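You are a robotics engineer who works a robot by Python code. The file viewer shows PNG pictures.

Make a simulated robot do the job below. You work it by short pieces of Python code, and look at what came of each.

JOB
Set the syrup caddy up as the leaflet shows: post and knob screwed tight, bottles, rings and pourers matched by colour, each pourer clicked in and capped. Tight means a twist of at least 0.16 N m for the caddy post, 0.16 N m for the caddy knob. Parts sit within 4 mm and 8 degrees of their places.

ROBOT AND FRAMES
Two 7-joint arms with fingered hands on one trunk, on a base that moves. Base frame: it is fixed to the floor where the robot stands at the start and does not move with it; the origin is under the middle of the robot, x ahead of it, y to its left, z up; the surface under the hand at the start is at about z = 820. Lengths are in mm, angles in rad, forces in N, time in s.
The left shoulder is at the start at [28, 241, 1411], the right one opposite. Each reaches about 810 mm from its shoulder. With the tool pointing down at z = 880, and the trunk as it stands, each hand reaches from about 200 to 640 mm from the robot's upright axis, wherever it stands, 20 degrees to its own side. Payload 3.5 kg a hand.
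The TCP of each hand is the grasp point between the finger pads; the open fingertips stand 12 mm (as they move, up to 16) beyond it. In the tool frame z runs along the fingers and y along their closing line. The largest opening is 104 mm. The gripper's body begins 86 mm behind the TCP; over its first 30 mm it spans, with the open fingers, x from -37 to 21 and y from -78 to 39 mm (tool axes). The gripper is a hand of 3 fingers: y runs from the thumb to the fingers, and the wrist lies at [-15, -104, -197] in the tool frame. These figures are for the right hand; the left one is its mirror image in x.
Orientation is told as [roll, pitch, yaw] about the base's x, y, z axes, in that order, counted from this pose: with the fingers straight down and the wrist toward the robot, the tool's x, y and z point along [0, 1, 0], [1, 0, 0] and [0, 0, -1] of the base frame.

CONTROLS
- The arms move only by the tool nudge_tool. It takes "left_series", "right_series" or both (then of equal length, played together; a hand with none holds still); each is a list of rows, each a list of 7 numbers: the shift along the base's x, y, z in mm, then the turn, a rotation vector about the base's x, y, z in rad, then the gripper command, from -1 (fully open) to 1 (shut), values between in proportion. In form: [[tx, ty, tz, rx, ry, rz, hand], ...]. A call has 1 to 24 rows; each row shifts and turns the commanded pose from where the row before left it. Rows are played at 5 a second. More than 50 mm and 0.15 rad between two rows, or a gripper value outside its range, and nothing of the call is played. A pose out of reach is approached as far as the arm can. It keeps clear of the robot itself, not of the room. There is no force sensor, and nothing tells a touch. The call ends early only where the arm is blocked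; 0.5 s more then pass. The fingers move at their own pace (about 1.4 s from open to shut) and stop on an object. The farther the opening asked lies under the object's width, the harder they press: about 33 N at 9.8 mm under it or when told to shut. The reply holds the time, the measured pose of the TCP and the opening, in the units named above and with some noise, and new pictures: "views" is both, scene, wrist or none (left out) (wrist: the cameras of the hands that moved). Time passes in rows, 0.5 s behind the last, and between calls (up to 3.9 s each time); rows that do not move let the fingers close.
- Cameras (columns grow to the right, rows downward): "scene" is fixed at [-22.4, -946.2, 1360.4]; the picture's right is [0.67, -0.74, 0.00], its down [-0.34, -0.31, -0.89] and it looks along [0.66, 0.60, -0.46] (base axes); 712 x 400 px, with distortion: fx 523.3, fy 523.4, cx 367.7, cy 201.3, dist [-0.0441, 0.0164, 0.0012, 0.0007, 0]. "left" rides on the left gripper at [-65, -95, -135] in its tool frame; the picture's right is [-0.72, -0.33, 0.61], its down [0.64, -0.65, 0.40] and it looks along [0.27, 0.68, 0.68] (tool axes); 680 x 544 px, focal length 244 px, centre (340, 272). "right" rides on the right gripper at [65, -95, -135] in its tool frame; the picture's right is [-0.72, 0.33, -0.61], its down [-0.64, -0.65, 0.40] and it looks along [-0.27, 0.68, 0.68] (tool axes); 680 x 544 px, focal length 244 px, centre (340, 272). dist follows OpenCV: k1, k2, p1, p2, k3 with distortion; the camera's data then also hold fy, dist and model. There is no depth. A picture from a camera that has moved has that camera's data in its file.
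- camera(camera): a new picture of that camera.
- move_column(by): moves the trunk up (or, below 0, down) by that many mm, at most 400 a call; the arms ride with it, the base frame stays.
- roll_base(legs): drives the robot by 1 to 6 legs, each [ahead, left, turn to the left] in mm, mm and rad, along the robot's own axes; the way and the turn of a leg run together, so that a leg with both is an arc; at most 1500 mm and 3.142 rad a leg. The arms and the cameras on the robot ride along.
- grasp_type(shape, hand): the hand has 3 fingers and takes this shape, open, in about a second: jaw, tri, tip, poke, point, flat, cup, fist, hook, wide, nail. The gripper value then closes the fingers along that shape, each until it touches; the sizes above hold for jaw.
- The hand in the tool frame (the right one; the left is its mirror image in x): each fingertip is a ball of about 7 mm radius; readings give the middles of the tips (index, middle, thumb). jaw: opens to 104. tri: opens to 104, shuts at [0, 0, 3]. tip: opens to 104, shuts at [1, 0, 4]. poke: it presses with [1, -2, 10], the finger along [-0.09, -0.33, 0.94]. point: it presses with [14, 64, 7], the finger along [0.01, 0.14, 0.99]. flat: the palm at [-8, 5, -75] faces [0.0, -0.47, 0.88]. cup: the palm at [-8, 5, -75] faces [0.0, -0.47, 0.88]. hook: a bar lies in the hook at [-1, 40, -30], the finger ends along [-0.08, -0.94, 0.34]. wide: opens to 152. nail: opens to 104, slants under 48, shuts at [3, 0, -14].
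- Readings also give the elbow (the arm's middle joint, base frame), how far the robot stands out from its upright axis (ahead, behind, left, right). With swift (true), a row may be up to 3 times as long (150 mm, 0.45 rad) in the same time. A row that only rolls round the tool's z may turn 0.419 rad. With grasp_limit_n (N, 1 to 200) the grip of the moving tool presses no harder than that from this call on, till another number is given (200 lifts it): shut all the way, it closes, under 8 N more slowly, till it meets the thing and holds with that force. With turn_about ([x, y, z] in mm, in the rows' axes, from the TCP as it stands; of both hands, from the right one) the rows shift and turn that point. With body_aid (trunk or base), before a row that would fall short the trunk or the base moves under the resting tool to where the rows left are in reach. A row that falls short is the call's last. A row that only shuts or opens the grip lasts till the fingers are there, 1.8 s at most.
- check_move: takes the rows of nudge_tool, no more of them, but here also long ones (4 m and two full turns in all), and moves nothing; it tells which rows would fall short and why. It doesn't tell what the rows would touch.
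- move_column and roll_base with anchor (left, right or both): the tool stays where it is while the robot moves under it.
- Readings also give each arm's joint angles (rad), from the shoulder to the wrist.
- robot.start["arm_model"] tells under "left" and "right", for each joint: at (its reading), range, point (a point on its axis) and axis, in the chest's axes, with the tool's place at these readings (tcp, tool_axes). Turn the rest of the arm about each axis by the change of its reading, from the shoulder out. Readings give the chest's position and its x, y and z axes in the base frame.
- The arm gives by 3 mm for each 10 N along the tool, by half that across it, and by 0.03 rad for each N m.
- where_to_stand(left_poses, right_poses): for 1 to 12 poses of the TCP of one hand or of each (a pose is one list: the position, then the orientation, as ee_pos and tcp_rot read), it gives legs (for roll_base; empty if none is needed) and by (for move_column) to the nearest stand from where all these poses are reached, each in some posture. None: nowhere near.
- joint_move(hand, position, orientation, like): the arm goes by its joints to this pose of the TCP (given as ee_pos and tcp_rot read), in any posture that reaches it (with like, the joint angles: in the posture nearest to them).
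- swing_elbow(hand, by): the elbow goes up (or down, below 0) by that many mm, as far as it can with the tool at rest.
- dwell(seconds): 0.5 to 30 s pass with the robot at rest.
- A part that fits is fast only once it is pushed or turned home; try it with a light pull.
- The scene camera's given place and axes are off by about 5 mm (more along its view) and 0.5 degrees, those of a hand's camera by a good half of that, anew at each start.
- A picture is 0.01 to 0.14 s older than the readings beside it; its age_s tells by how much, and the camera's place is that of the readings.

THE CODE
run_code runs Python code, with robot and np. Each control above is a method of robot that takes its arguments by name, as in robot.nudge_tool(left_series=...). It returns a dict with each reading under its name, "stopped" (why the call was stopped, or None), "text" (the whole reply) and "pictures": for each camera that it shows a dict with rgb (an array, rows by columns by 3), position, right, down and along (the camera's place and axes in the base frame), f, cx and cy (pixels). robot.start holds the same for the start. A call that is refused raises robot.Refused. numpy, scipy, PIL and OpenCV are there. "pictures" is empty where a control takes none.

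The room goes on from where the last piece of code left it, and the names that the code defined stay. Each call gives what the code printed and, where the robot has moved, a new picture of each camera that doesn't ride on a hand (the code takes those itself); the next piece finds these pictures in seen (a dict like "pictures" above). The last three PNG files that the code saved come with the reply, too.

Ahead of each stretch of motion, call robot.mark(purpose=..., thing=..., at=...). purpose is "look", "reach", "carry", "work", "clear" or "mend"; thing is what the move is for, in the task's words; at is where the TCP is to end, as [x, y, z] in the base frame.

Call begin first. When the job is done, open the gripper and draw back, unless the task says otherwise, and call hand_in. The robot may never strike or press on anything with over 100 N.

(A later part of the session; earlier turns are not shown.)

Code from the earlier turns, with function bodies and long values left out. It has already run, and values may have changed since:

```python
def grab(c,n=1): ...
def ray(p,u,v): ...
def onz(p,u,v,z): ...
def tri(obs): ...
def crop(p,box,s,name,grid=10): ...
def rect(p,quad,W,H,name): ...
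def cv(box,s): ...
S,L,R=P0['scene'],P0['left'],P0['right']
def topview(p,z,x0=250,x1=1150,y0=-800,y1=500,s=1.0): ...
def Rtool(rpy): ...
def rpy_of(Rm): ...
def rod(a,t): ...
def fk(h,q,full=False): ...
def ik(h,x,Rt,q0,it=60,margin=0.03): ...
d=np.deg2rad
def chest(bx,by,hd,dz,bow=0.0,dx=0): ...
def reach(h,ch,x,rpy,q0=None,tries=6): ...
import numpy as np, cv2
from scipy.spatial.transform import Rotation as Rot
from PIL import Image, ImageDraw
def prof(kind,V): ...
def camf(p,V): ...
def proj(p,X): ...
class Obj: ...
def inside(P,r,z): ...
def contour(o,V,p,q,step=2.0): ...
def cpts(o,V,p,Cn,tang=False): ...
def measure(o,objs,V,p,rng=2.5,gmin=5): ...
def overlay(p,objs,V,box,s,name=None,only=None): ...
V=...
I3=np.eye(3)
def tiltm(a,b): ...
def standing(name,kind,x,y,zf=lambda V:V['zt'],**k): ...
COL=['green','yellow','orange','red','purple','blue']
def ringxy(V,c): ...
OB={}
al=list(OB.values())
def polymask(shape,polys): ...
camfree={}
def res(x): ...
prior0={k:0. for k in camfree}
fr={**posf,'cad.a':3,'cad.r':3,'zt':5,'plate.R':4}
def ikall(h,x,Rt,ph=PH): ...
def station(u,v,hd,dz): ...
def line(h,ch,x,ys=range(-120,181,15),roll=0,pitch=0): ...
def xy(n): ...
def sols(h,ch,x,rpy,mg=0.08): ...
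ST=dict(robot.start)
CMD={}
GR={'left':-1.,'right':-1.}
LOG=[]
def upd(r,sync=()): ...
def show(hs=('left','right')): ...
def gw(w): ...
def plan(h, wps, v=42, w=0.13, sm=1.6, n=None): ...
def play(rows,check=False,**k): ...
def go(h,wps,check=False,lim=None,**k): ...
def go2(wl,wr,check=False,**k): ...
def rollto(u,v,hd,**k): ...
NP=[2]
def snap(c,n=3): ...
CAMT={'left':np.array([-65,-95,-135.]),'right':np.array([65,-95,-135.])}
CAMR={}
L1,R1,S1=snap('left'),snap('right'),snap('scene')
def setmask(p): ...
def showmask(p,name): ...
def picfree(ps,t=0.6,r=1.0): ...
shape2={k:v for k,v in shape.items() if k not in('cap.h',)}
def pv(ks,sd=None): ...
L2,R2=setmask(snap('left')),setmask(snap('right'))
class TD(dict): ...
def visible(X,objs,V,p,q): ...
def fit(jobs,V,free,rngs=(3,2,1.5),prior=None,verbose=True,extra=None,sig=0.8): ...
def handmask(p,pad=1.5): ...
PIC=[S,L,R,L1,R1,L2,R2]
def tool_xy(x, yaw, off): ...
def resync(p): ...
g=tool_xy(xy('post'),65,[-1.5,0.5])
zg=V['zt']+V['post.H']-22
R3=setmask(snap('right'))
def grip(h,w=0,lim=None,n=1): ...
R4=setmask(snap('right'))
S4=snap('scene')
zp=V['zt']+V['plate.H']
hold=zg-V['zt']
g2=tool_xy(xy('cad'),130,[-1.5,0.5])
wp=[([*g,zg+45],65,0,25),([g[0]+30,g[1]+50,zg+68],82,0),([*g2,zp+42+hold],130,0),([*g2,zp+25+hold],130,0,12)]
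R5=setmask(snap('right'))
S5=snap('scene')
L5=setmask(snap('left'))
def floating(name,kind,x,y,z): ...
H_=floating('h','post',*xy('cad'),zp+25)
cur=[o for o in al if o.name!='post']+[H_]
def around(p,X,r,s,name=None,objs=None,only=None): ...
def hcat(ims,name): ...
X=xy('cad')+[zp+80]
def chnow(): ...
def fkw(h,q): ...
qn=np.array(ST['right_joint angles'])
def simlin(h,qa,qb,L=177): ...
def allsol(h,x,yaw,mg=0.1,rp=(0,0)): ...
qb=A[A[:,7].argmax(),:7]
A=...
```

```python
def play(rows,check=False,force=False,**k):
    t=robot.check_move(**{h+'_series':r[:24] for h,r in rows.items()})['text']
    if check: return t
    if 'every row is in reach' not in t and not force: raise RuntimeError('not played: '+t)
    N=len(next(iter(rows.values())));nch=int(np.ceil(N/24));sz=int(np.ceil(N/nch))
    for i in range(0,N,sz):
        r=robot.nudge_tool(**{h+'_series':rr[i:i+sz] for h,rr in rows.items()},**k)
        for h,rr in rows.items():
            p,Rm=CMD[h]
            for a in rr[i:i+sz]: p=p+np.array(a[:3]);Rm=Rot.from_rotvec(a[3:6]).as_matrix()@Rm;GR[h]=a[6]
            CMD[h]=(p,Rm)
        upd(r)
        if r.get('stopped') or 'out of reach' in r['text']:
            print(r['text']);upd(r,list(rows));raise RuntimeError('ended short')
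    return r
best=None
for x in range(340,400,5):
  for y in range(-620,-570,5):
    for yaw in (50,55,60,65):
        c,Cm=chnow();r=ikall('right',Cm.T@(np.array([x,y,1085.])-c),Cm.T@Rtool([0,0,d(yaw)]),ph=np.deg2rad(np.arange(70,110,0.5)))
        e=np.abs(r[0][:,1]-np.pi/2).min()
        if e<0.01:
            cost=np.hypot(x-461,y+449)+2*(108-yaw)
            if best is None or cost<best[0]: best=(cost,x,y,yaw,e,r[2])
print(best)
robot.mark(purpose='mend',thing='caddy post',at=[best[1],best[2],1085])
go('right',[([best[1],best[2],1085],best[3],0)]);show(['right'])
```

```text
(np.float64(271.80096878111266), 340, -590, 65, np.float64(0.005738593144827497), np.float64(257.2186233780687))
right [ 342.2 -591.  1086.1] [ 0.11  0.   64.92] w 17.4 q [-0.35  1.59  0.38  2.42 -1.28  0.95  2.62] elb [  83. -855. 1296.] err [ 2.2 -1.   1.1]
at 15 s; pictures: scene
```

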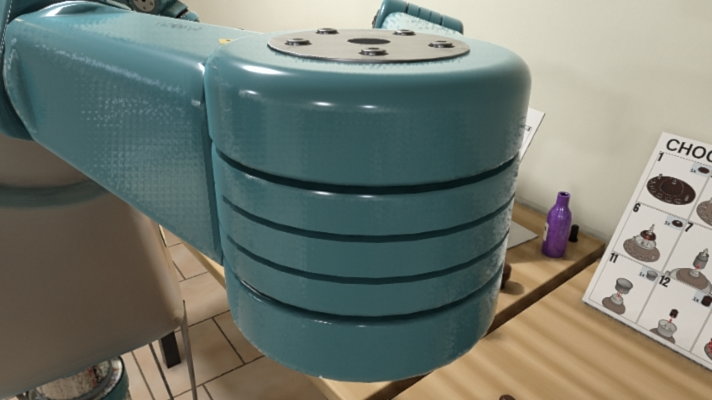

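```python
qn=np.array(ST['right_joint angles'])
def simlin(h,qa,qb,L=177):
    o=[]
    for t in np.linspace(0,1,21):
        x,Rt,E=fkw(h,qa*(1-t)+qb*t);o.append(np.r_[x,x+Rt[:,2]*L,np.rad2deg(np.arccos(min(1,-Rt[2,2]))),E])
    return np.array(o)
for x,yaw in [([350,-575,1085],68),([370,-550,1085],75),([400,-510,1085],85),([440,-460,1085],100),([500,-388,1085],130)]:
    A=allsol('right',x,yaw);A=A[(A[:,1]<1.57)&(A[:,12]==1)&(A[:,8]>0.5)&(A[:,8]<2.4)]
    sc=[(simlin('right',qn,a[:7])[:,6].max(),i) for i,a in enumerate(A)];t,i=min(sc);o=simlin('right',qn,A[i,:7])
    print(x,yaw,A[i,:9],'tilt',round(t,1),'foot min z',o[:,5].min().round(),'mid',o[10,:6].round())
# feasibility map at the caddy centre: rows yaw, columns swivel, wrist branches
for a in range(180,-61,-15):
    c,Cm=chnow();r=ikall('right',Cm.T@(np.array([502,-386,1022.])-c),Cm.T@Rtool([0,0,d(a)]),ph=np.arange(0,3.3,0.15))
    if r is None: print(a);continue
    A=r[0].reshape(2,2,22,-1)[0]
    print('%4d'%a,*[''.join('#' if m>0.1 else '.' for m in A[j,:,7]) for j in (0,1)],'min|j6| %.2f at %.2f'%(np.abs(A[0,:,5]).min(),0.15*np.abs(A[0,:,5]).argmin()),round(r[2]))
```

```text
[350, -575, 1085] 68 [ 0.43  1.28 -0.27  2.4  -1.42  1.25  2.71  0.11  1.26] tilt 0.6 foot min z 906.0 mid [ 342. -595. 1083.  341. -593.  906.]
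[370, -550, 1085] 75 [ 0.48  0.67 -0.09  2.33 -1.62  1.86  2.7   0.15  0.63] tilt 2.3 foot min z 896.0 mid [ 343. -602. 1074.  340. -597.  897.]
[400, -510, 1085] 85 [ 0.66  0.56 -0.31  2.18 -1.64  1.86  2.62  0.14  0.63] tilt 4.9 foot min z 887.0 mid [ 359. -597. 1065.  355. -584.  888.]
[440, -460, 1085] 100 [ 0.85  0.39 -0.51  1.92 -1.65  1.89  2.42  0.11  0.63] tilt 8.7 foot min z 875.0 mid [ 386. -594. 1052.  384. -570.  876.]
[500, -388, 1085] 130 [ 1.21  0.14 -0.86  1.32 -1.52  1.9   1.87  0.11  0.84] tilt 16.4 foot min z 856.0 mid [ 440. -589. 1028.  442. -543.  857.]
 180 ...........######..... ...........#######.... min|j6| 1.58 at 3.00 548
 165 .........########..... .........#########.... min|j6| 1.48 at 2.85 539
 150 .......#########...... .......##########..... min|j6| 1.33 at 2.70 526
 135 ......##########...... ......###########..... min|j6| 1.15 at 2.55 508
 120 ....###########....... ....#############..... min|j6| 0.94 at 2.55 485
 105 ...#############...... ...##############..... min|j6| 0.72 at 2.55 460
  90 ..##############...... ..###############..... min|j6| 0.49 at 2.55 433
  75 .################..... .################..... min|j6| 0.24 at 2.55 406
  60 #################..... ####........#####..... min|j6| 0.04 at 2.55 381
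  45 #################..... .#....###########..... min|j6| 0.20 at 2.70 361
  30 #################..... ....#############..... min|j6| 0.35 at 3.00 347
  15 ##################.... .....#############.... min|j6| 0.39 at 3.15 342
   0 ##################.... .......###########.... min|j6| 0.44 at 3.15 346
 -15 #.......###########... #.......###########... min|j6| 0.50 at 3.15 358
 -30 ..........#########... ..........#########... min|j6| 0.60 at 3.15 378
 -45 ...........########... ...........########... min|j6| 0.73 at 3.15 402
 -60 ............######.... ............######.... min|j6| 0.87 at 3.15 429
at 15 s; pictures: none, as the robot has not moved
```

```python
x=[365,-555,1088];yaw=75
A=allsol('right',x,yaw);A=A[(A[:,1]<1.57)&(A[:,12]==1)];a=A[np.abs(A[:,8]-1.2).argmin()]
o=simlin('right',qn,a[:7]);print(a[:9],o[:,6].max(),o[:,5].min())
assert o[:,6].max()<5
def jmove(h,x,rpy,like):
    r=robot.joint_move(hand=h,position=[float(v) for v in x],orientation=[float(v) for v in np.deg2rad(rpy)],like=[float(v) for v in like]);upd(r)
    CMD[h]=(np.array(x,float),Rtool(np.deg2rad(rpy)));return r
r=jmove('right',x,[0,0,yaw],a[:7]);show(['right']);print(ST['time'],ST['right_fingertips'])
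for yw in (135,150,165):
    g2=tool_xy(xy('cad'),yw,[-1.5,0.5])
    print(yw,go('right',[([*g2,zp+50+hold],yw,0),([*g2,zp+28+hold],yw,0,12)],check=True))
```

```text
[ 0.69  1.16 -0.5   2.34 -1.41  1.34  2.67  0.18  1.19] 2.404672996235652 905.4732340361056
right [ 364.1 -555.5 1088.5] [ 0.11  0.17 74.71] w 17.4 q [ 0.69  1.16 -0.5   2.34 -1.41  1.34  2.67] elb [ 154. -835. 1196.] err [-0.9 -0.5  0.5]
17.8 [[6.1, 14.4, 3.6], [-10.4, 13.6, 3.6], [1.3, -16.9, 2.7]]
135 every row is in reach
right fingertips at the last pose, as now bent (base frame): [[487.0, -382.0, 1044.0], [499.0, -370.0, 1043.0], [513.0, -400.0, 1044.0]]
150 every row is in reach
right fingertips at the last pose, as now bent (base frame): [[487.0, -386.0, 1044.0], [495.0, -371.0, 1043.0], [516.0, -397.0, 1044.0]]
165 every row is in reach
right fingertips at the last pose, as now bent (base frame): [[487.0, -390.0, 1044.0], [491.0, -374.0, 1043.0], [518.0, -393.0, 1044.0]]
at 18 s; pictures: scene
```

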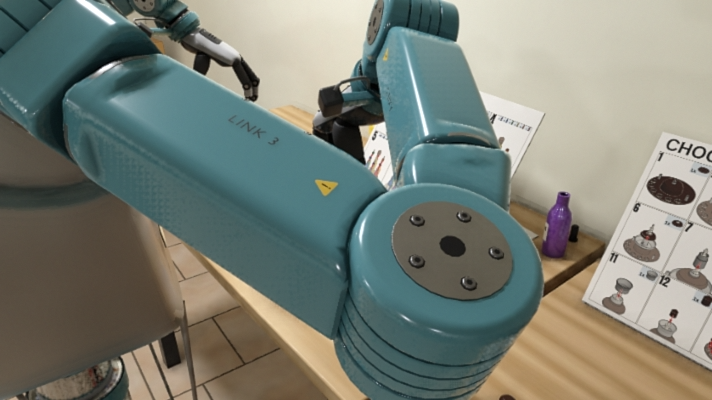

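```python
yw=150;g2=tool_xy(xy('cad'),yw,[-1.5,0.5])
robot.mark(purpose='carry',thing='caddy post',at=[float(g2[0]),float(g2[1]),float(zp+2+hold)])
go('right',[([*g2,zp+50+hold],yw,0),([*g2,zp+28+hold],yw,0,12)]);show(['right']);print(ST['right_fingertips'])
R6=setmask(snap('right'));S6=snap('scene');L6=setmask(snap('left'))
H_=floating('h','post',*xy('cad'),zp+28)
cur=[o for o in al if o.name!='post']+[H_]
X=xy('cad')+[zp+80]
hcat([around(p,X,80,4) for p in (R6,S6,L6)],'a.png')
```

```text
right [ 502.2 -388.  1047.7] [  0.06   0.06 149.71] w 17.3 q [ 1.44  0.14 -1.38  1.12 -1.18  1.76  1.42] elb [ 387. -608. 1236.] err [ 0.11 -0.2   0.59]
[[6.1, 14.4, 3.6], [-10.4, 13.6, 3.6], [0.3, -17.6, 2.5]]
at 21 s; pictures: scene, a.png
```

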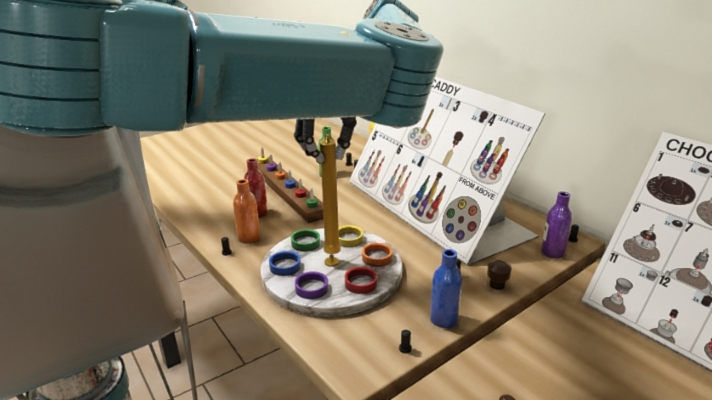

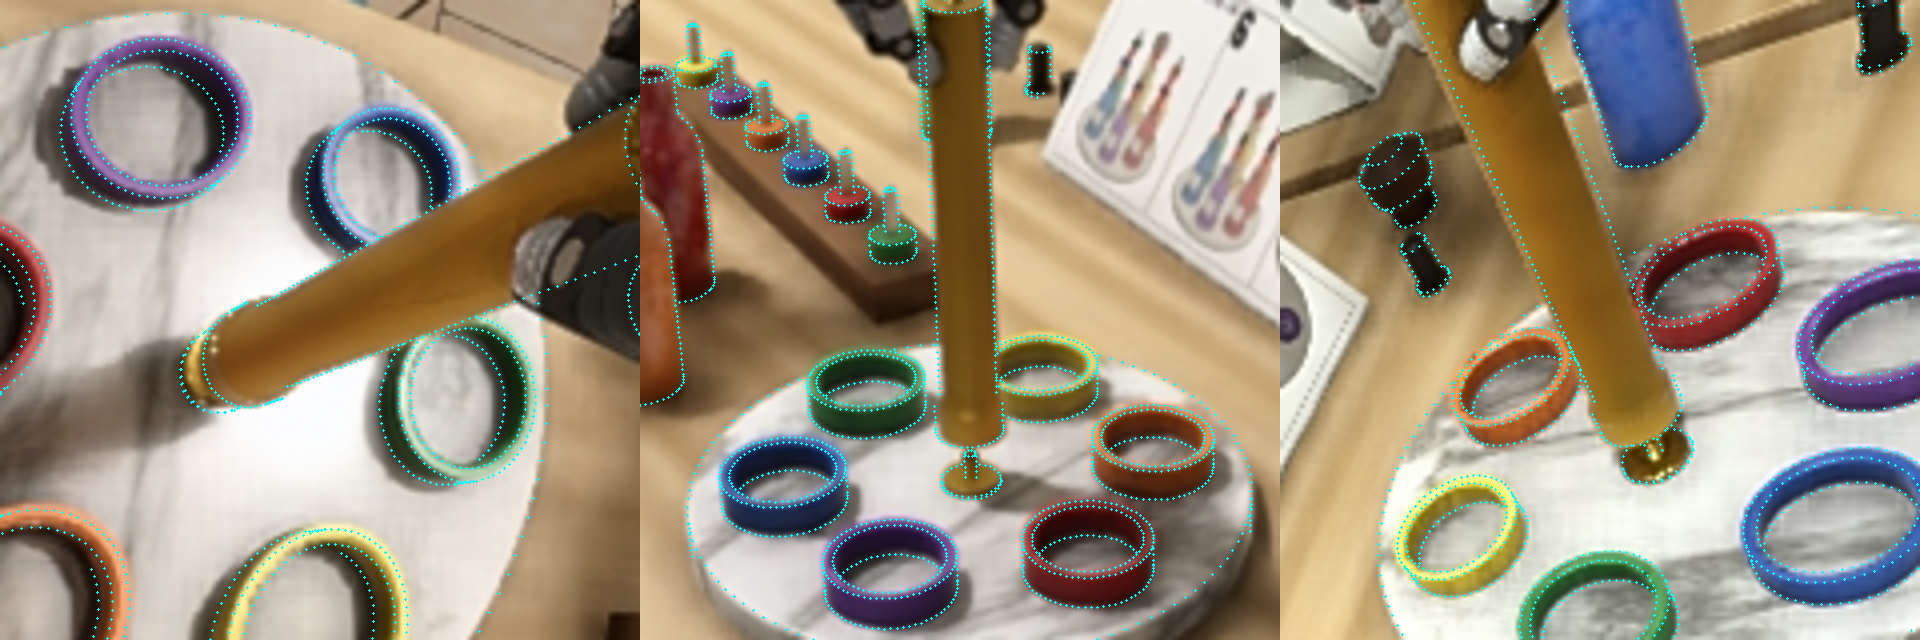

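```python
def picfree(ps,t=0.8,r=1.2):
    f={}
    for p in ps:
        if 'id' in p:
            for i in range(3): f[p['id']+'.t%d'%i]=t;f[p['id']+'.r%d'%i]=r
    return f
JOBS=[(p,al,al) for p in PIC]+[(R3,al,al)]
stat=[o for o in al if o.name!='post']
def hfree(n,t=5,a=30): return {n+'.x':t,n+'.y':t,n+'.z':t,n+'.a':a,n+'.b':a}
def glob(extra_jobs=(),extra_free={},rngs=(2,1.5,1.5),shape=True):
    J=JOBS+list(extra_jobs);pf=picfree([j[0] for j in J]);prr={**prior0,**{k:0. for k in pf},'zt':820.}
    return fit(J,V,{**fr,**(shape2 if shape else {}),**camfree,**pf,**extra_free},rngs=rngs,prior=prr)
near=[OB[n] for n in ['plate','stud']+['r_'+c for c in COL]]
jj=[(R6,cur,cur),(L6,cur,cur),(S6,near+[H_],cur)]
sd=glob(jj,hfree('h'),rngs=(3,2,1.5,1.5))
pv(['h.x','h.y','h.z','h.a','h.b','cad.x','cad.y','zt','plate.H','stud.h','stud.H','post.H']+list(camfree),sd)
zp=V['zt']+V['plate.H']
print('foot - stud',V['h.x']-V['cad.x'],V['h.y']-V['cad.y'],V['h.z']-zp)
hcat([around(p,xy('cad')+[zp+25],32,10) for p in (R6,S6,L6)],'a.png')
hcat([crop(p,tuple(int(t) for t in (u-32,v-32,u+32,v+32)),10,None,0) for p in (R6,S6,L6) for u,v in proj(camf(p,V),xy('cad')+[zp+25])],'b.png')
def truetcp(p):
    q=camf(p,{k:v for k,v in V.items() if k.startswith(p['id']+'.')});A=np.stack([q['right'],q['down'],q['along']],1);Rt=A@CAMR[p['cam']].T
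    return q['position']-Rt@CAMT[p['cam']],Rt
print(truetcp(R6)[0],np.rad2deg(rpy_of(truetcp(R6)[1])),CMD['right'][0])
```

```text
n 16283 med|r| 0.244
h.x 503.4(0.5), h.y -387.4(0.5), h.z 869.5(1.5), h.a -11.7(2.0), h.b 0.0(1.3), cad.x 502.3(0.5), cad.y -386.3(0.5), zt 821.5(1.5), plate.H 20.6(0.2), stud.h 1.0(0.3), stud.H 15.1(0.4), post.H 199.3(0.4), scene.t0 0.6(1.1), scene.r0 -0.7(0.5), scene.t1 -0.6(1.4), scene.r1 2.0(1.3), scene.t2 -11.0(1.3), scene.r2 -1.9(0.8), left.t0 2.5(1.1), left.r0 -0.9(1.2), left.t1 -2.9(0.8), left.r1 -8.2(1.0), left.t2 1.5(1.1), left.r2 -1.4(1.2), right.t0 -0.5(1.0), right.r0 -2.1(1.1), right.t1 0.4(0.7), right.r1 4.7(0.9), right.t2 0.7(1.1), right.r2 2.4(1.1)
foot - stud 1.1546715828957872 -1.0291424698995115 27.389946927585584
[ 502.94 -387.   1047.21] [  0.12   0.02 149.67] [ 502.09 -387.8  1047.11]
at 21 s; pictures: a.png, b.png
```

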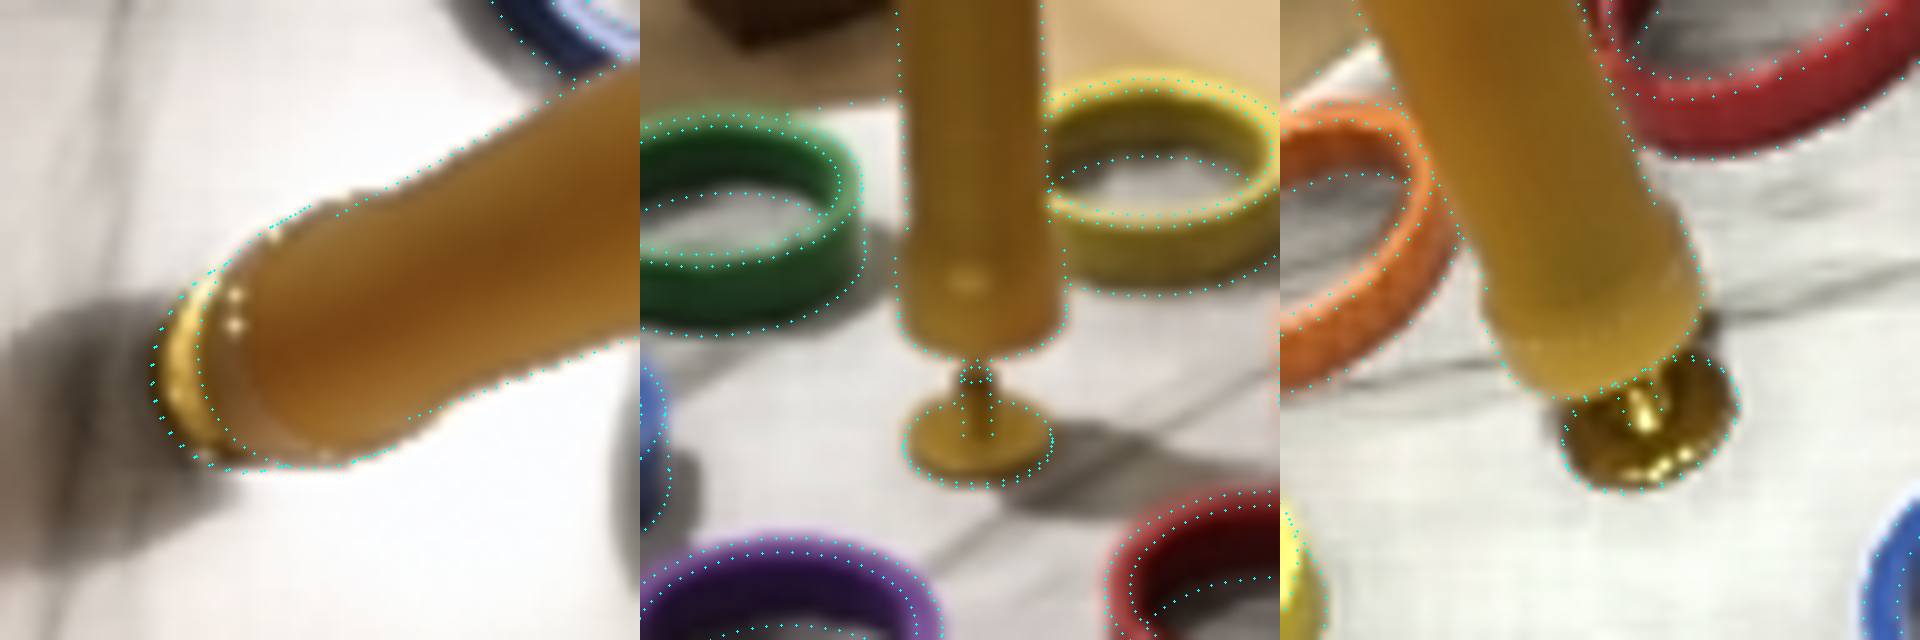

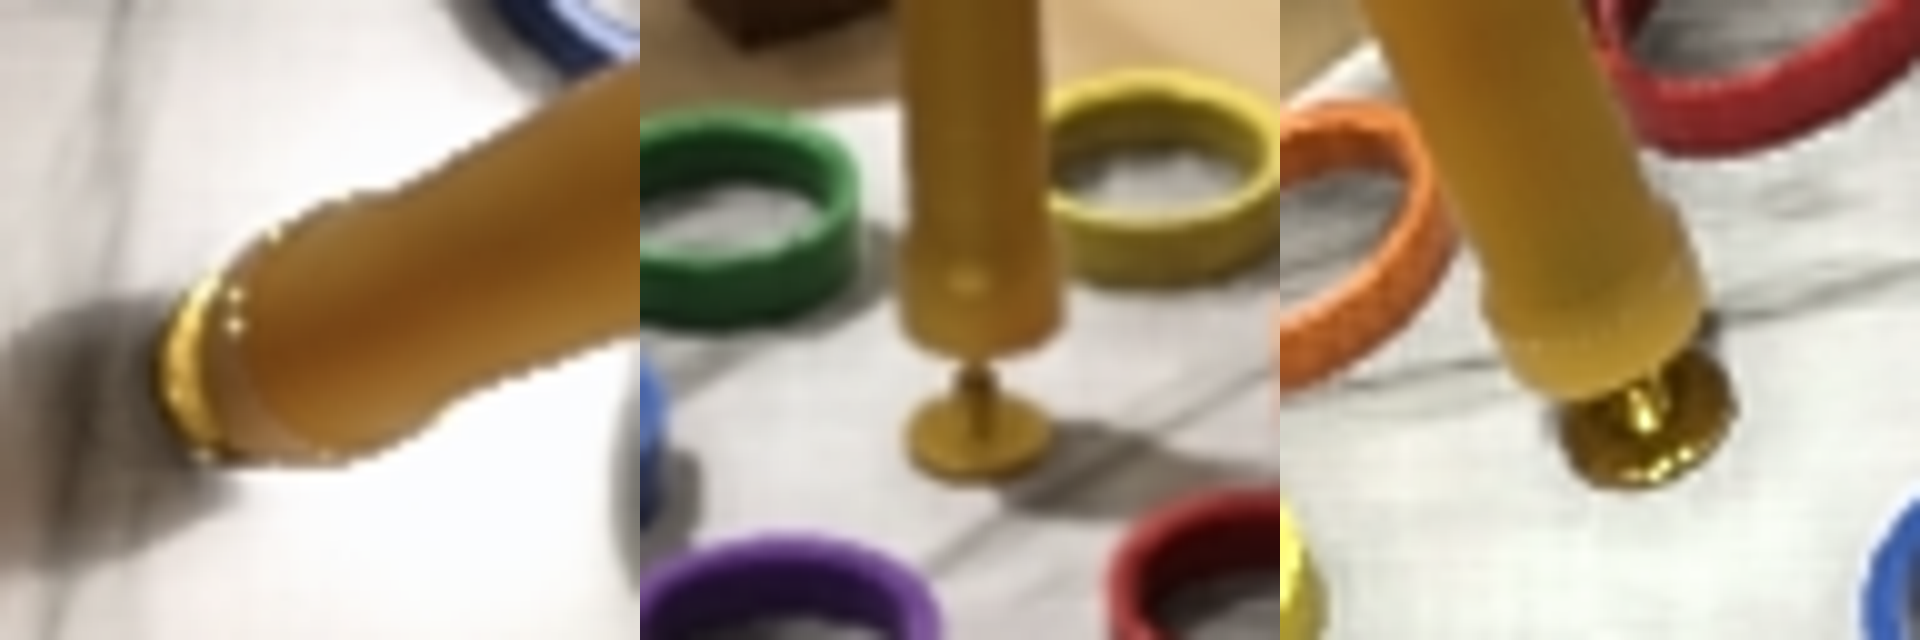

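```python
JOBS.append((R6,stat,stat+[floating('h6','post',V['h.x'],V['h.y'],V['h.z'])]))
def rel(h,steps,g=None,**k):
    # steps: list of (dx,dy,dz[,rx,ry,rz])
    rows=[[float(v) for v in (list(s)+[0,0,0])[:6]]+[GR[h] if g is None else g] for s in steps]
    return play({h:rows},**k)
rel('right',[(-1.1,-1.0,-5,0.0117,0,0),(0,0,-4),(0,0,-3),(0,0,-2.5),(0,0,-2),(0,0,-2)]);show(['right']);print(ST['right_fingertips'])
def look_post(z0,name='a.png'):
    global R7,S7,L7
    R7=setmask(snap('right'));S7=snap('scene');L7=setmask(snap('left'))
    for k in range(3):
        for t in 'tr': V[L7['id']+'.%s%d'%(t,k)]=0.
    V.update({'h.x':V['cad.x'],'h.y':V['cad.y'],'h.z':zp+z0,'h.a':0.,'h.b':0.})
    pf=picfree([R7,L7]);S7['id']='s%d'%NP[0];NP[0]+=1
    nr=[o for o in near if o.name!='stud']
    sd=fit([(R7,nr+[H_],cur),(L7,nr+[H_],cur),(S7,nr+[H_],cur)],V,{**pf,**hfree('h'),'cad.x':2,'cad.y':2,'cad.a':3},rngs=(3,2,1.5),prior={k:0. for k in pf})
    print('foot-stud %.1f %.1f z %.1f tilt %.1f %.1f  cad %.1f %.1f %.1f'%(V['h.x']-V['cad.x'],V['h.y']-V['cad.y'],V['h.z']-zp,V['h.a'],V['h.b'],V['cad.x'],V['cad.y'],V['cad.a']),'tcp',truetcp(R7)[0]-CMD['right'][0])
    hcat([around(p,xy('cad')+[zp+15],32,10,only=[H_]) for p in (R7,S7,L7)],name)
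look_post(9)
```

```text
right [ 500.9 -389.8 1034.5] [ -0.74  -0.34 150.17] w 17.9 q [ 1.42  0.15 -1.38  1.12 -1.2   1.75  1.39] elb [ 385. -611. 1225.] err [-0.09 -1.    5.89]
[[6.1, 14.4, 3.6], [-10.5, 15.0, 2.7], [0.3, -17.6, 2.5]]
n 3064 med|r| 0.287
foot-stud -1.8 -1.5 z 7.0 tilt -4.1 9.1  cad 502.3 -386.4 82.1 tcp [0.46 0.48 5.98]
at 22 s; pictures: scene, a.png
```

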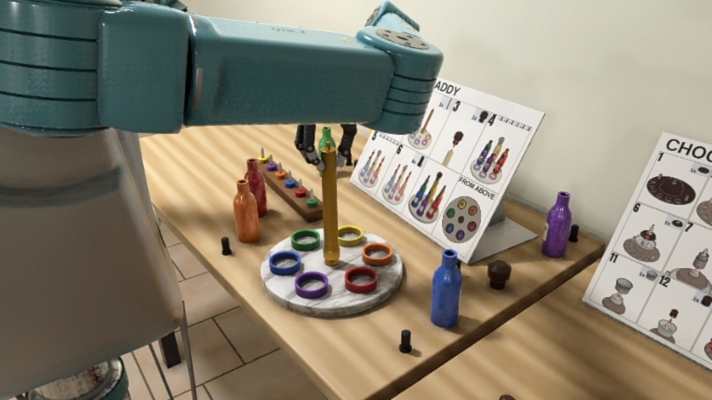

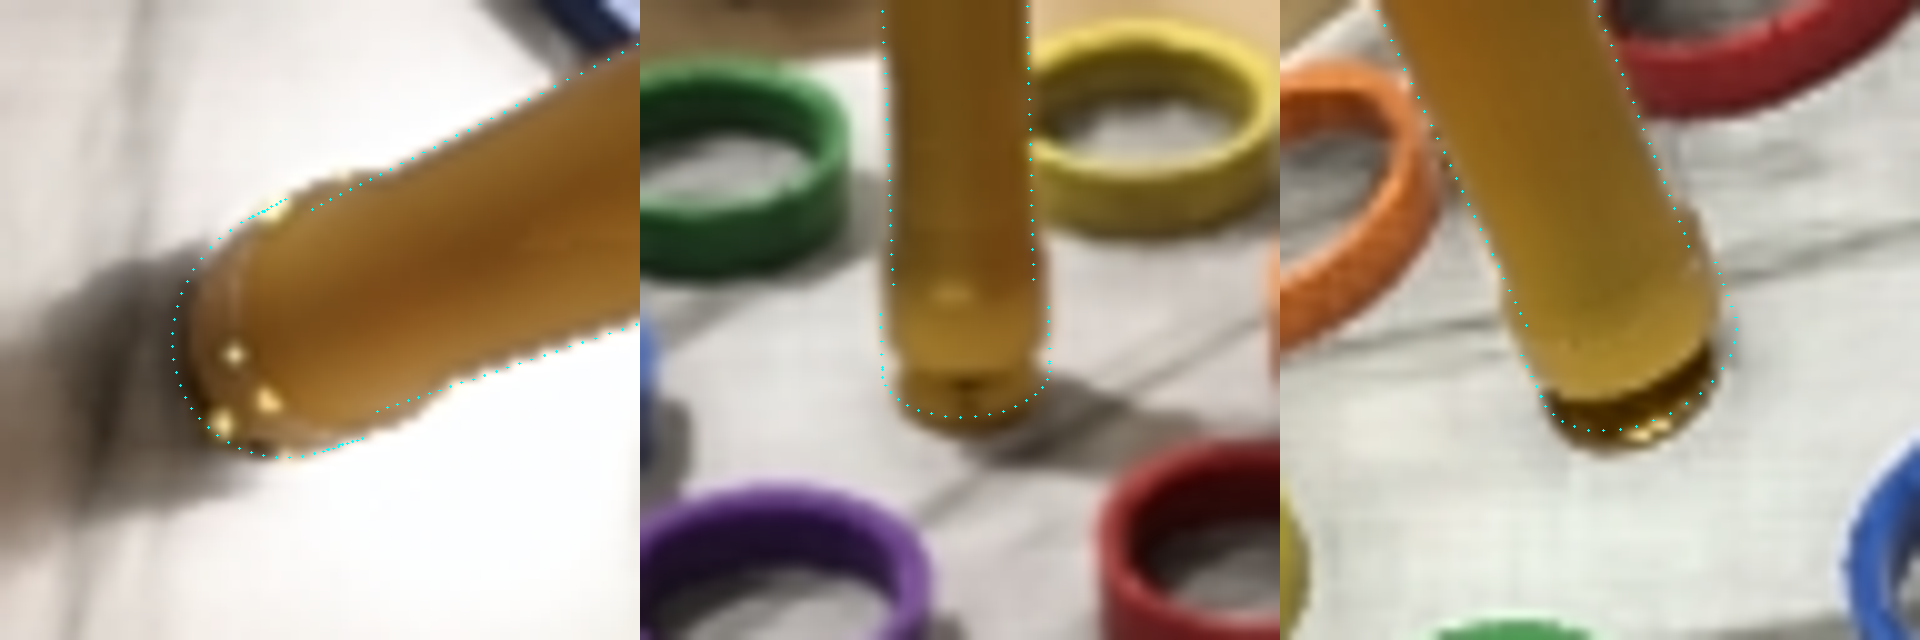

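```python
V['post.hb']=12.
look_post(14.5)
hcat([crop(p,tuple(int(t) for t in (u-22,v-22,u+22,v+22)),14,None,0) for p in (S,S6,S7) for u,v in proj(camf(p,V),xy('cad')+[zp+15])],'b.png')
print(V['h.z']+V['post.H']-truetcp(R7)[0][2])
```

```text
n 3102 med|r| 0.281
foot-stud -1.6 -1.8 z 15.9 tilt -6.4 9.0  cad 502.2 -386.4 82.1 tcp [0.45 0.54 6.02]
22.61978550022627
at 22 s; pictures: a.png, b.png
```

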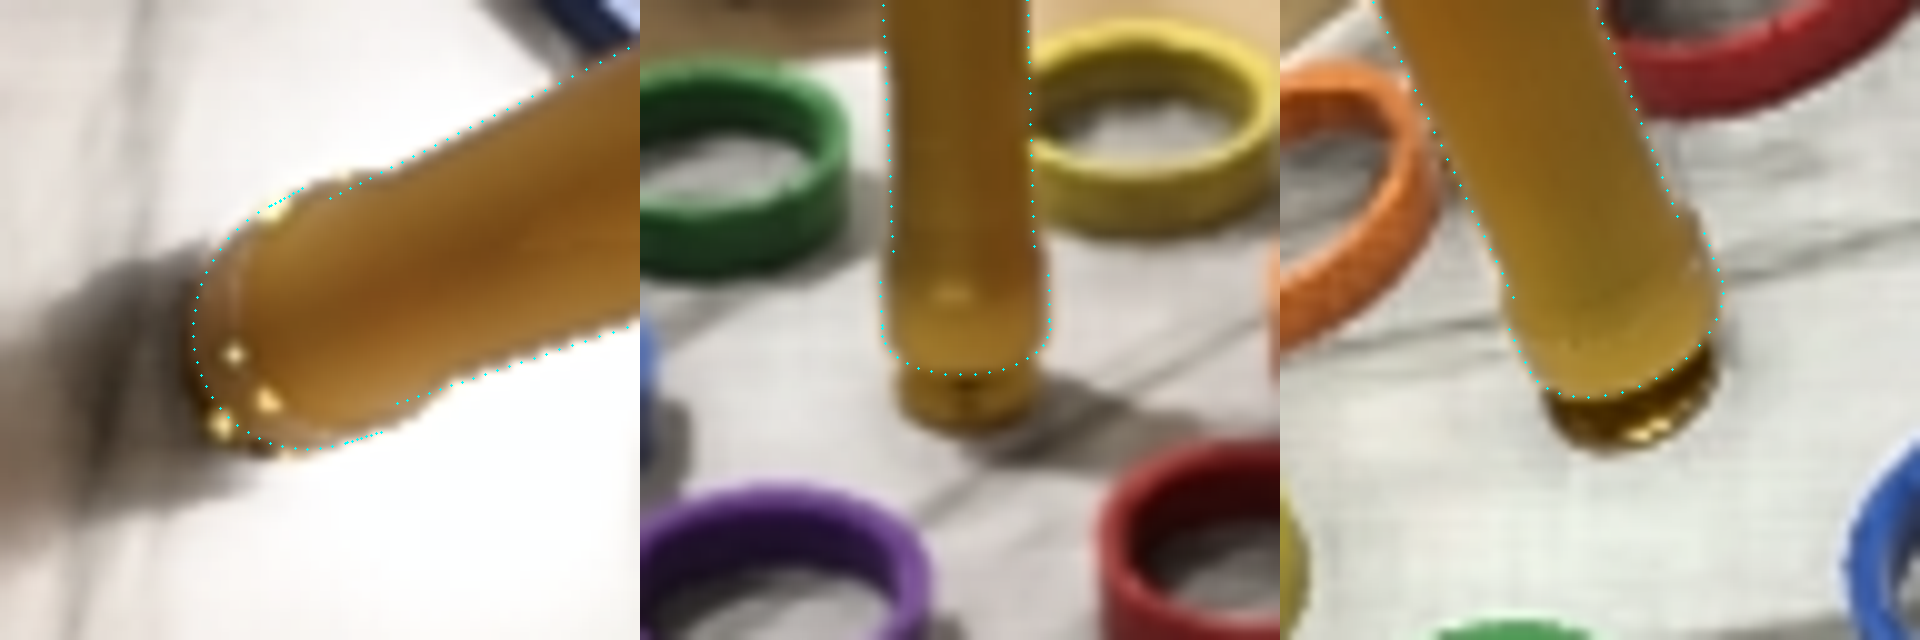

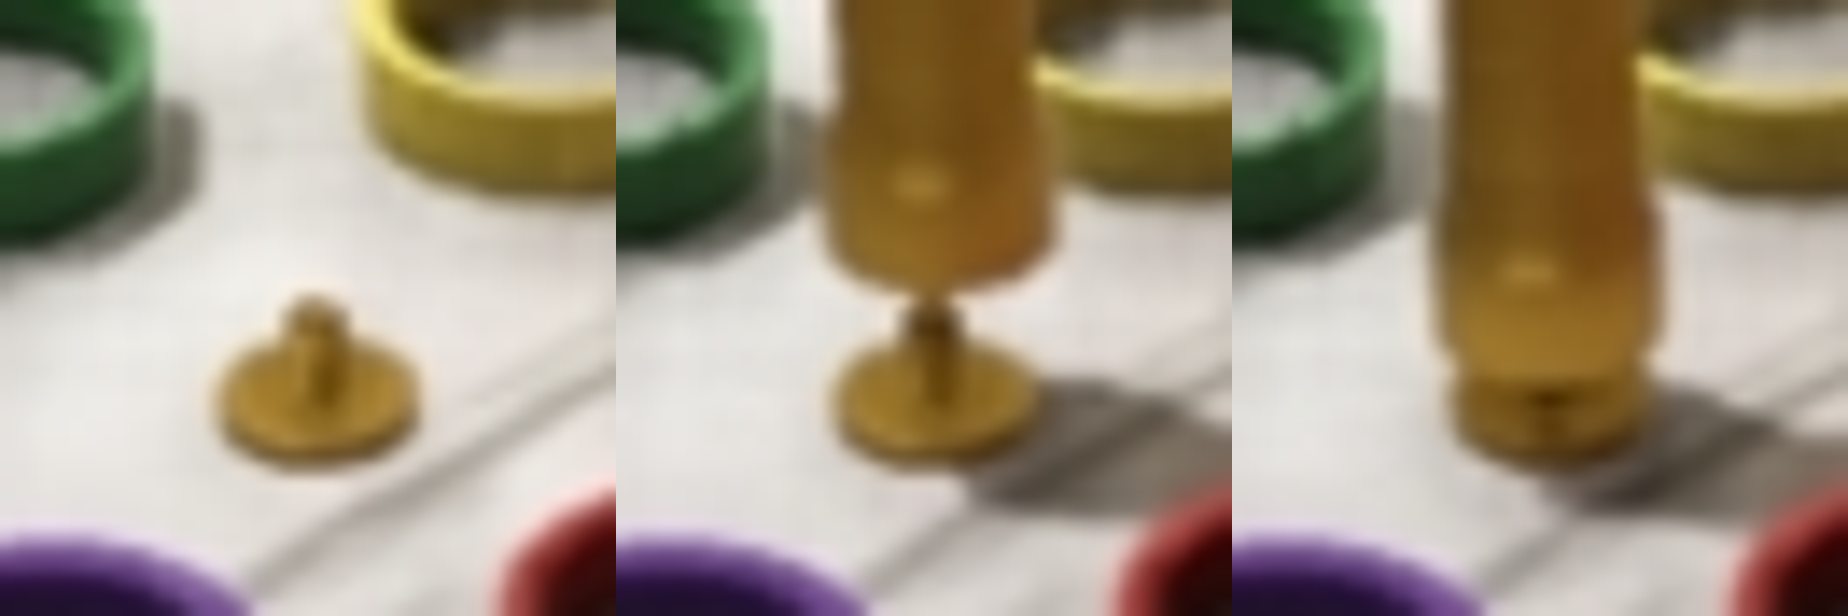

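```python
rel('right',[(0,0,4),(0.4,0.4,3.5),(0.4,0.4,0)]);show(['right']);print(ST['right_fingertips'])
look_post(17.5)
```

```text
right [ 501.6 -388.5 1036.2] [ -0.46  -0.34 150.  ] w 17.8 q [ 1.42  0.15 -1.38  1.12 -1.19  1.75  1.39] elb [ 388. -609. 1230.] err [-0.19 -0.5   0.09]
[[6.1, 14.4, 3.6], [-10.5, 15.0, 2.7], [0.3, -17.6, 2.5]]
n 3087 med|r| 0.275
foot-stud -1.6 -1.8 z 16.1 tilt -11.1 14.6  cad 502.2 -386.4 82.1 tcp [ 0.71  0.51 -0.4 ]
at 23 s; pictures: scene, a.png
```

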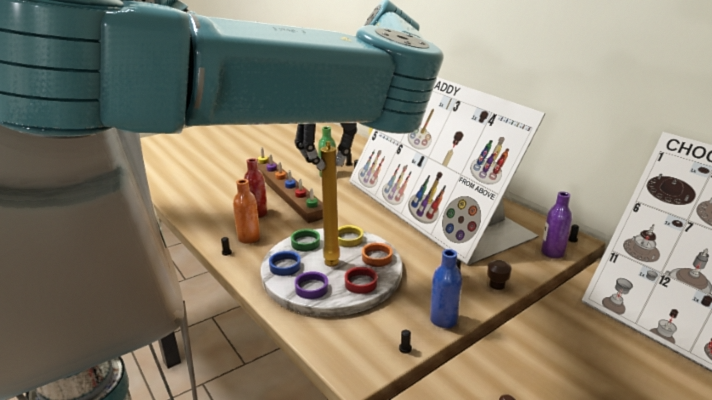

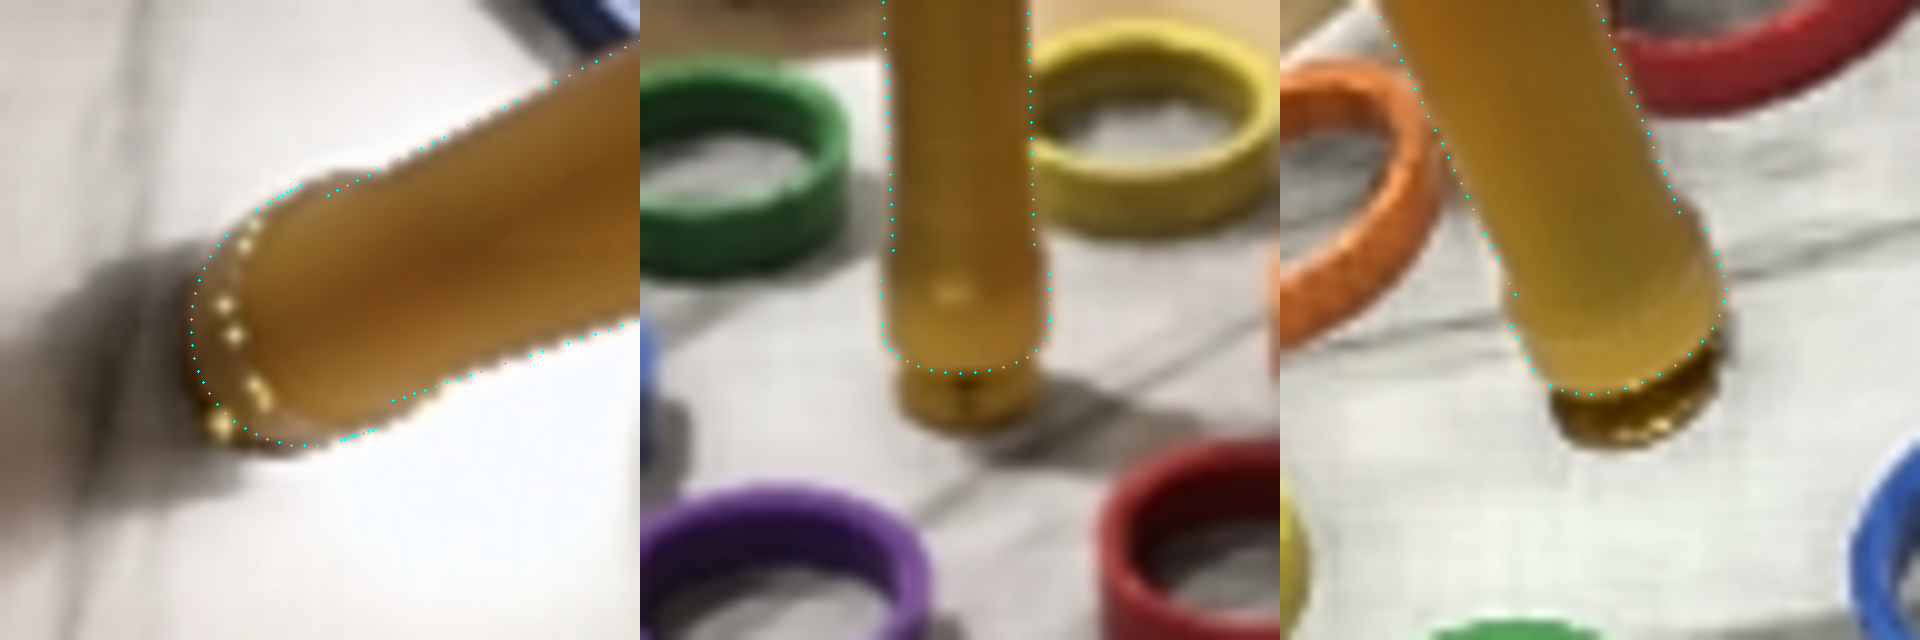

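```python
V.update({'sx':V['cad.x'],'sy':V['cad.y']})
stud2=Obj('stud2','stud',lambda V,p:(np.array([V['sx'],V['sy'],V['zt']+V['plate.H']]),I3))
oc=[o for o in al if o.name not in('stud',)]+[stud2]
V['stud.r']=3.7;V['stud.h']=3.
for ps in ([S,R,L1,L2,R2,R3],[L2],[R2,R3],[L1]):
    sd=fit([(p,[stud2],oc) for p in ps],V,{'sx':3,'sy':3,**({'stud.h':2,'stud.H':2,'stud.R':1} if len(ps)>3 else {})},rngs=(1.5,1.2));pv(sd,sd)
print(V['cad.x'],V['cad.y'])
hcat([around(p,xy('cad')+[zp+8],16,16,objs=oc,only=[stud2]) for p in (L2,R3,L1)],'a.png')
hcat([crop(p,tuple(int(t) for t in (u-22,v-22,u+22,v+22)),14,None,0) for p in (L2,L6,L7) for u,v in proj(camf(L7,V),xy('cad')+[zp+15])],'b.png')
```

```text
n 282 med|r| 0.266
sx 502.3(0.2), sy -386.2(0.2), stud.h 1.5(0.4), stud.H 14.3(0.6), stud.R 13.2(0.1)
n 48 med|r| 0.274
sx 502.2(0.3), sy -386.7(0.5)
n 90 med|r| 0.255
sx 502.1(0.3), sy -386.2(0.4)
n 51 med|r| 0.231
sx 502.3(0.3), sy -386.0(0.3)
502.22565866633647 -386.3908563473848
at 23 s; pictures: a.png, b.png
```

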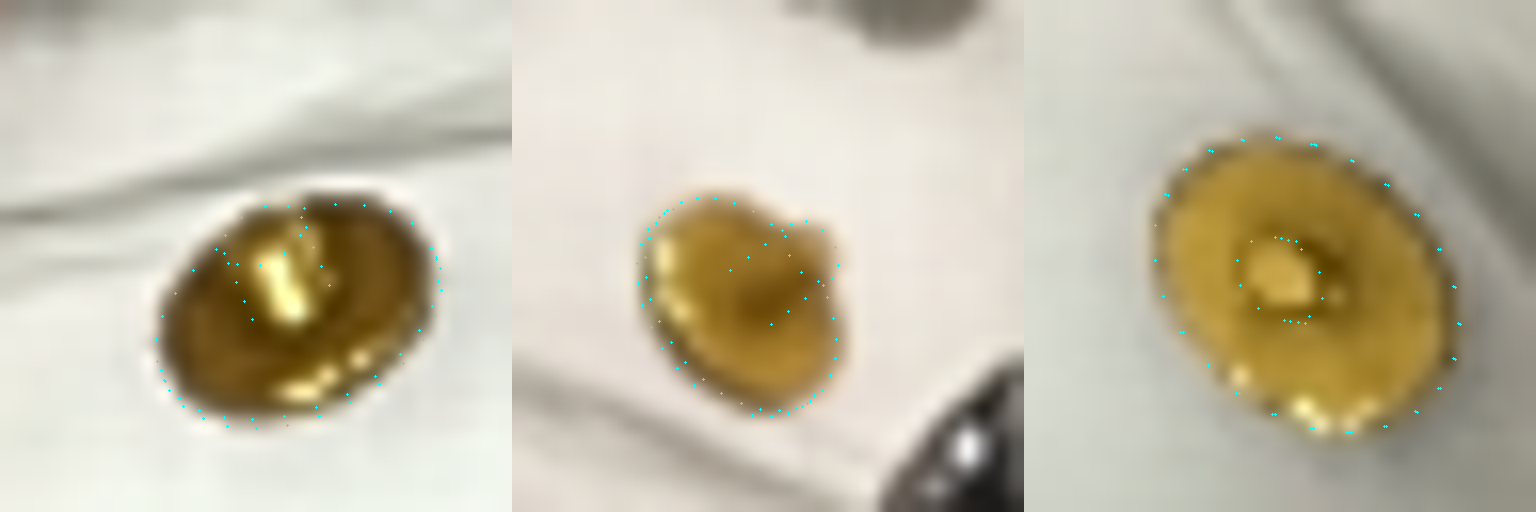

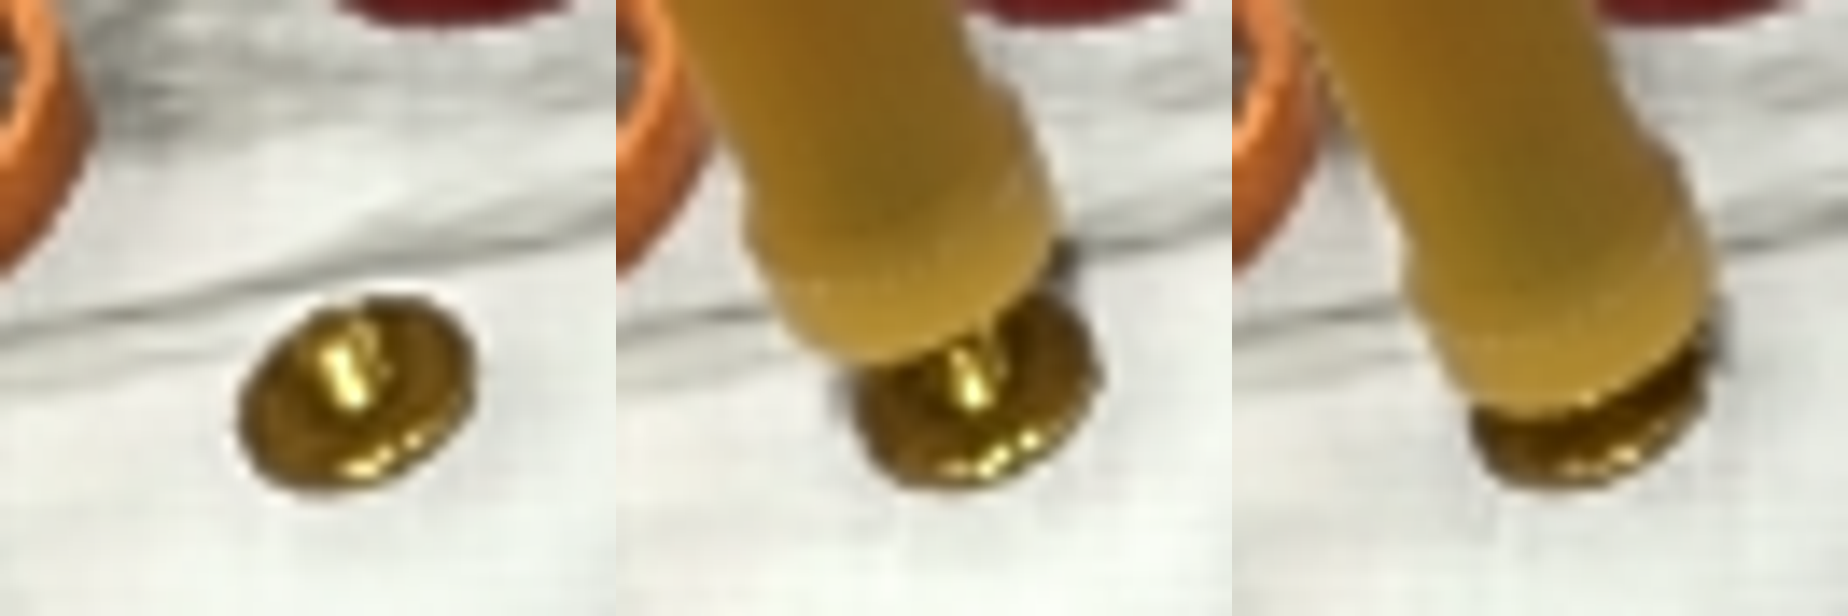

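```python
rel('right',[(0,0,2.5),(-0.3,0,0,0.005,-0.006,0),(-0.3,0,0,0.004,-0.005,0),(0,0,0)]);show(['right']);print(ST['right_fingertips'])
look_post(18.5)
```

```text
right [ 500.9 -387.3 1038.5] [ -1.15  -0.11 150.11] w 17.8 q [ 1.42  0.16 -1.38  1.14 -1.19  1.74  1.39] elb [ 385. -616. 1230.] err [-0.29  0.7  -0.11]
[[6.1, 14.4, 3.6], [-10.8, 13.4, 4.0], [0.3, -17.6, 2.5]]
n 3088 med|r| 0.279
foot-stud 0.8 0.2 z 18.3 tilt 1.2 2.4  cad 502.2 -386.4 82.1 tcp [ 1.55 -0.03 -0.72]
at 24 s; pictures: scene, a.png
```

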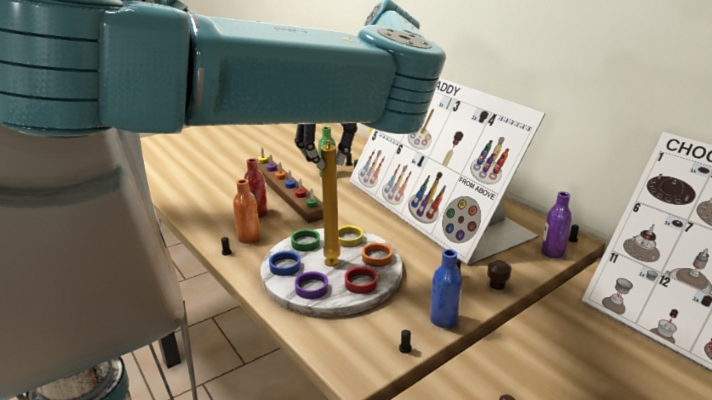

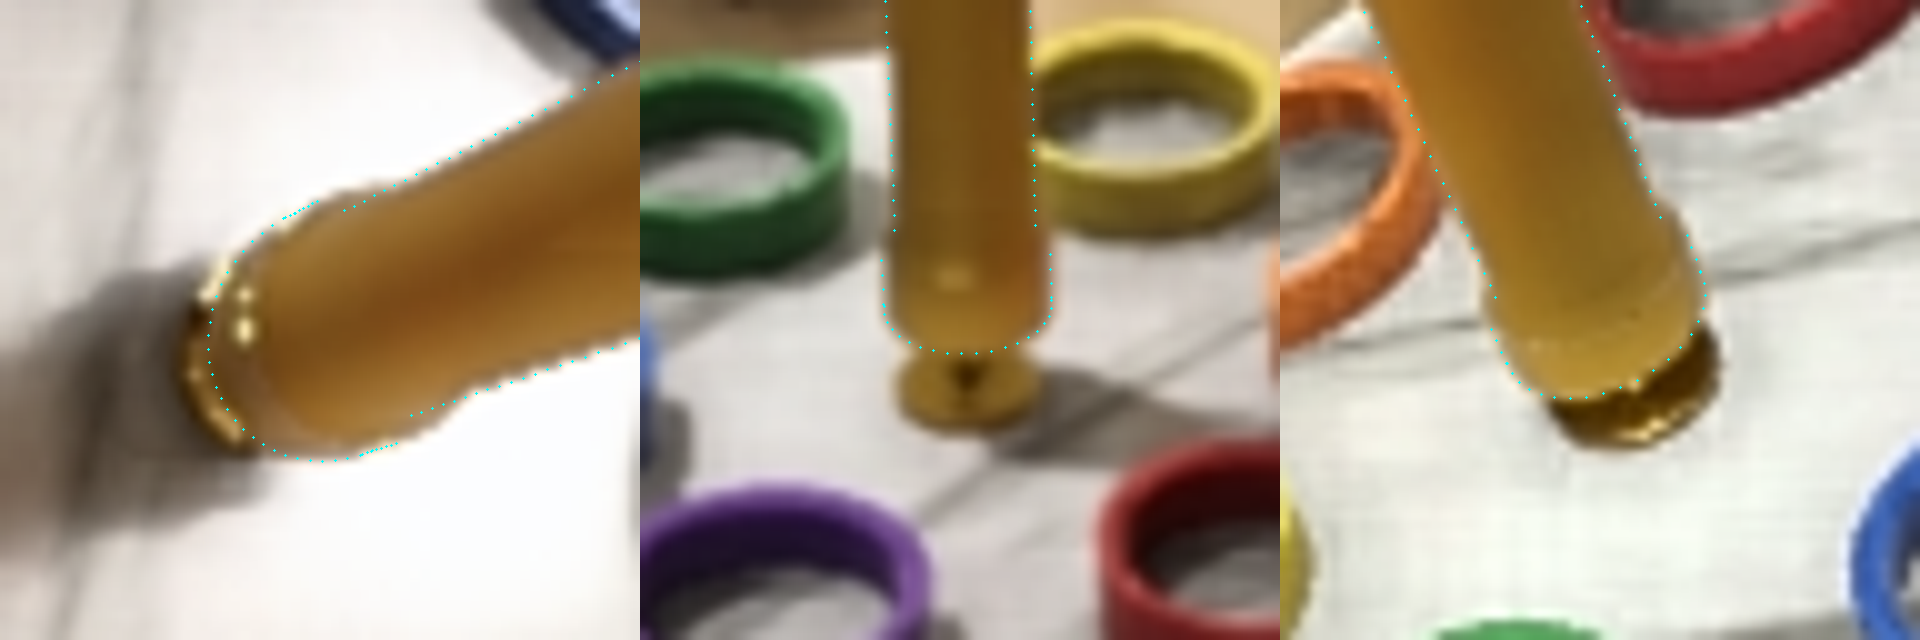

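```python
rel('right',[(-0.5,-0.1,-1.5),(0,0,-1.5),(0,0,-1.5),(0,0,-1.5),(0,0,-1)]);show(['right']);print(ST['right_fingertips'])
look_post(18.3+ST['right_ee_pos'][2]-1038.2)
```

```text
right [ 500.3 -389.2 1031.4] [ -1.15  -0.11 150.11] w 17.8 q [ 1.41  0.16 -1.38  1.14 -1.2   1.73  1.39] elb [ 382. -615. 1226.] err [-0.39 -1.1  -0.21]
[[6.1, 14.4, 3.6], [-10.8, 13.4, 4.0], [0.3, -17.6, 2.5]]
n 2984 med|r| 0.321
foot-stud -0.1 0.0 z 11.9 tilt 2.3 1.8  cad 502.2 -386.4 82.0 tcp [0.87 0.   0.37]
at 25 s; pictures: scene, a.png
```

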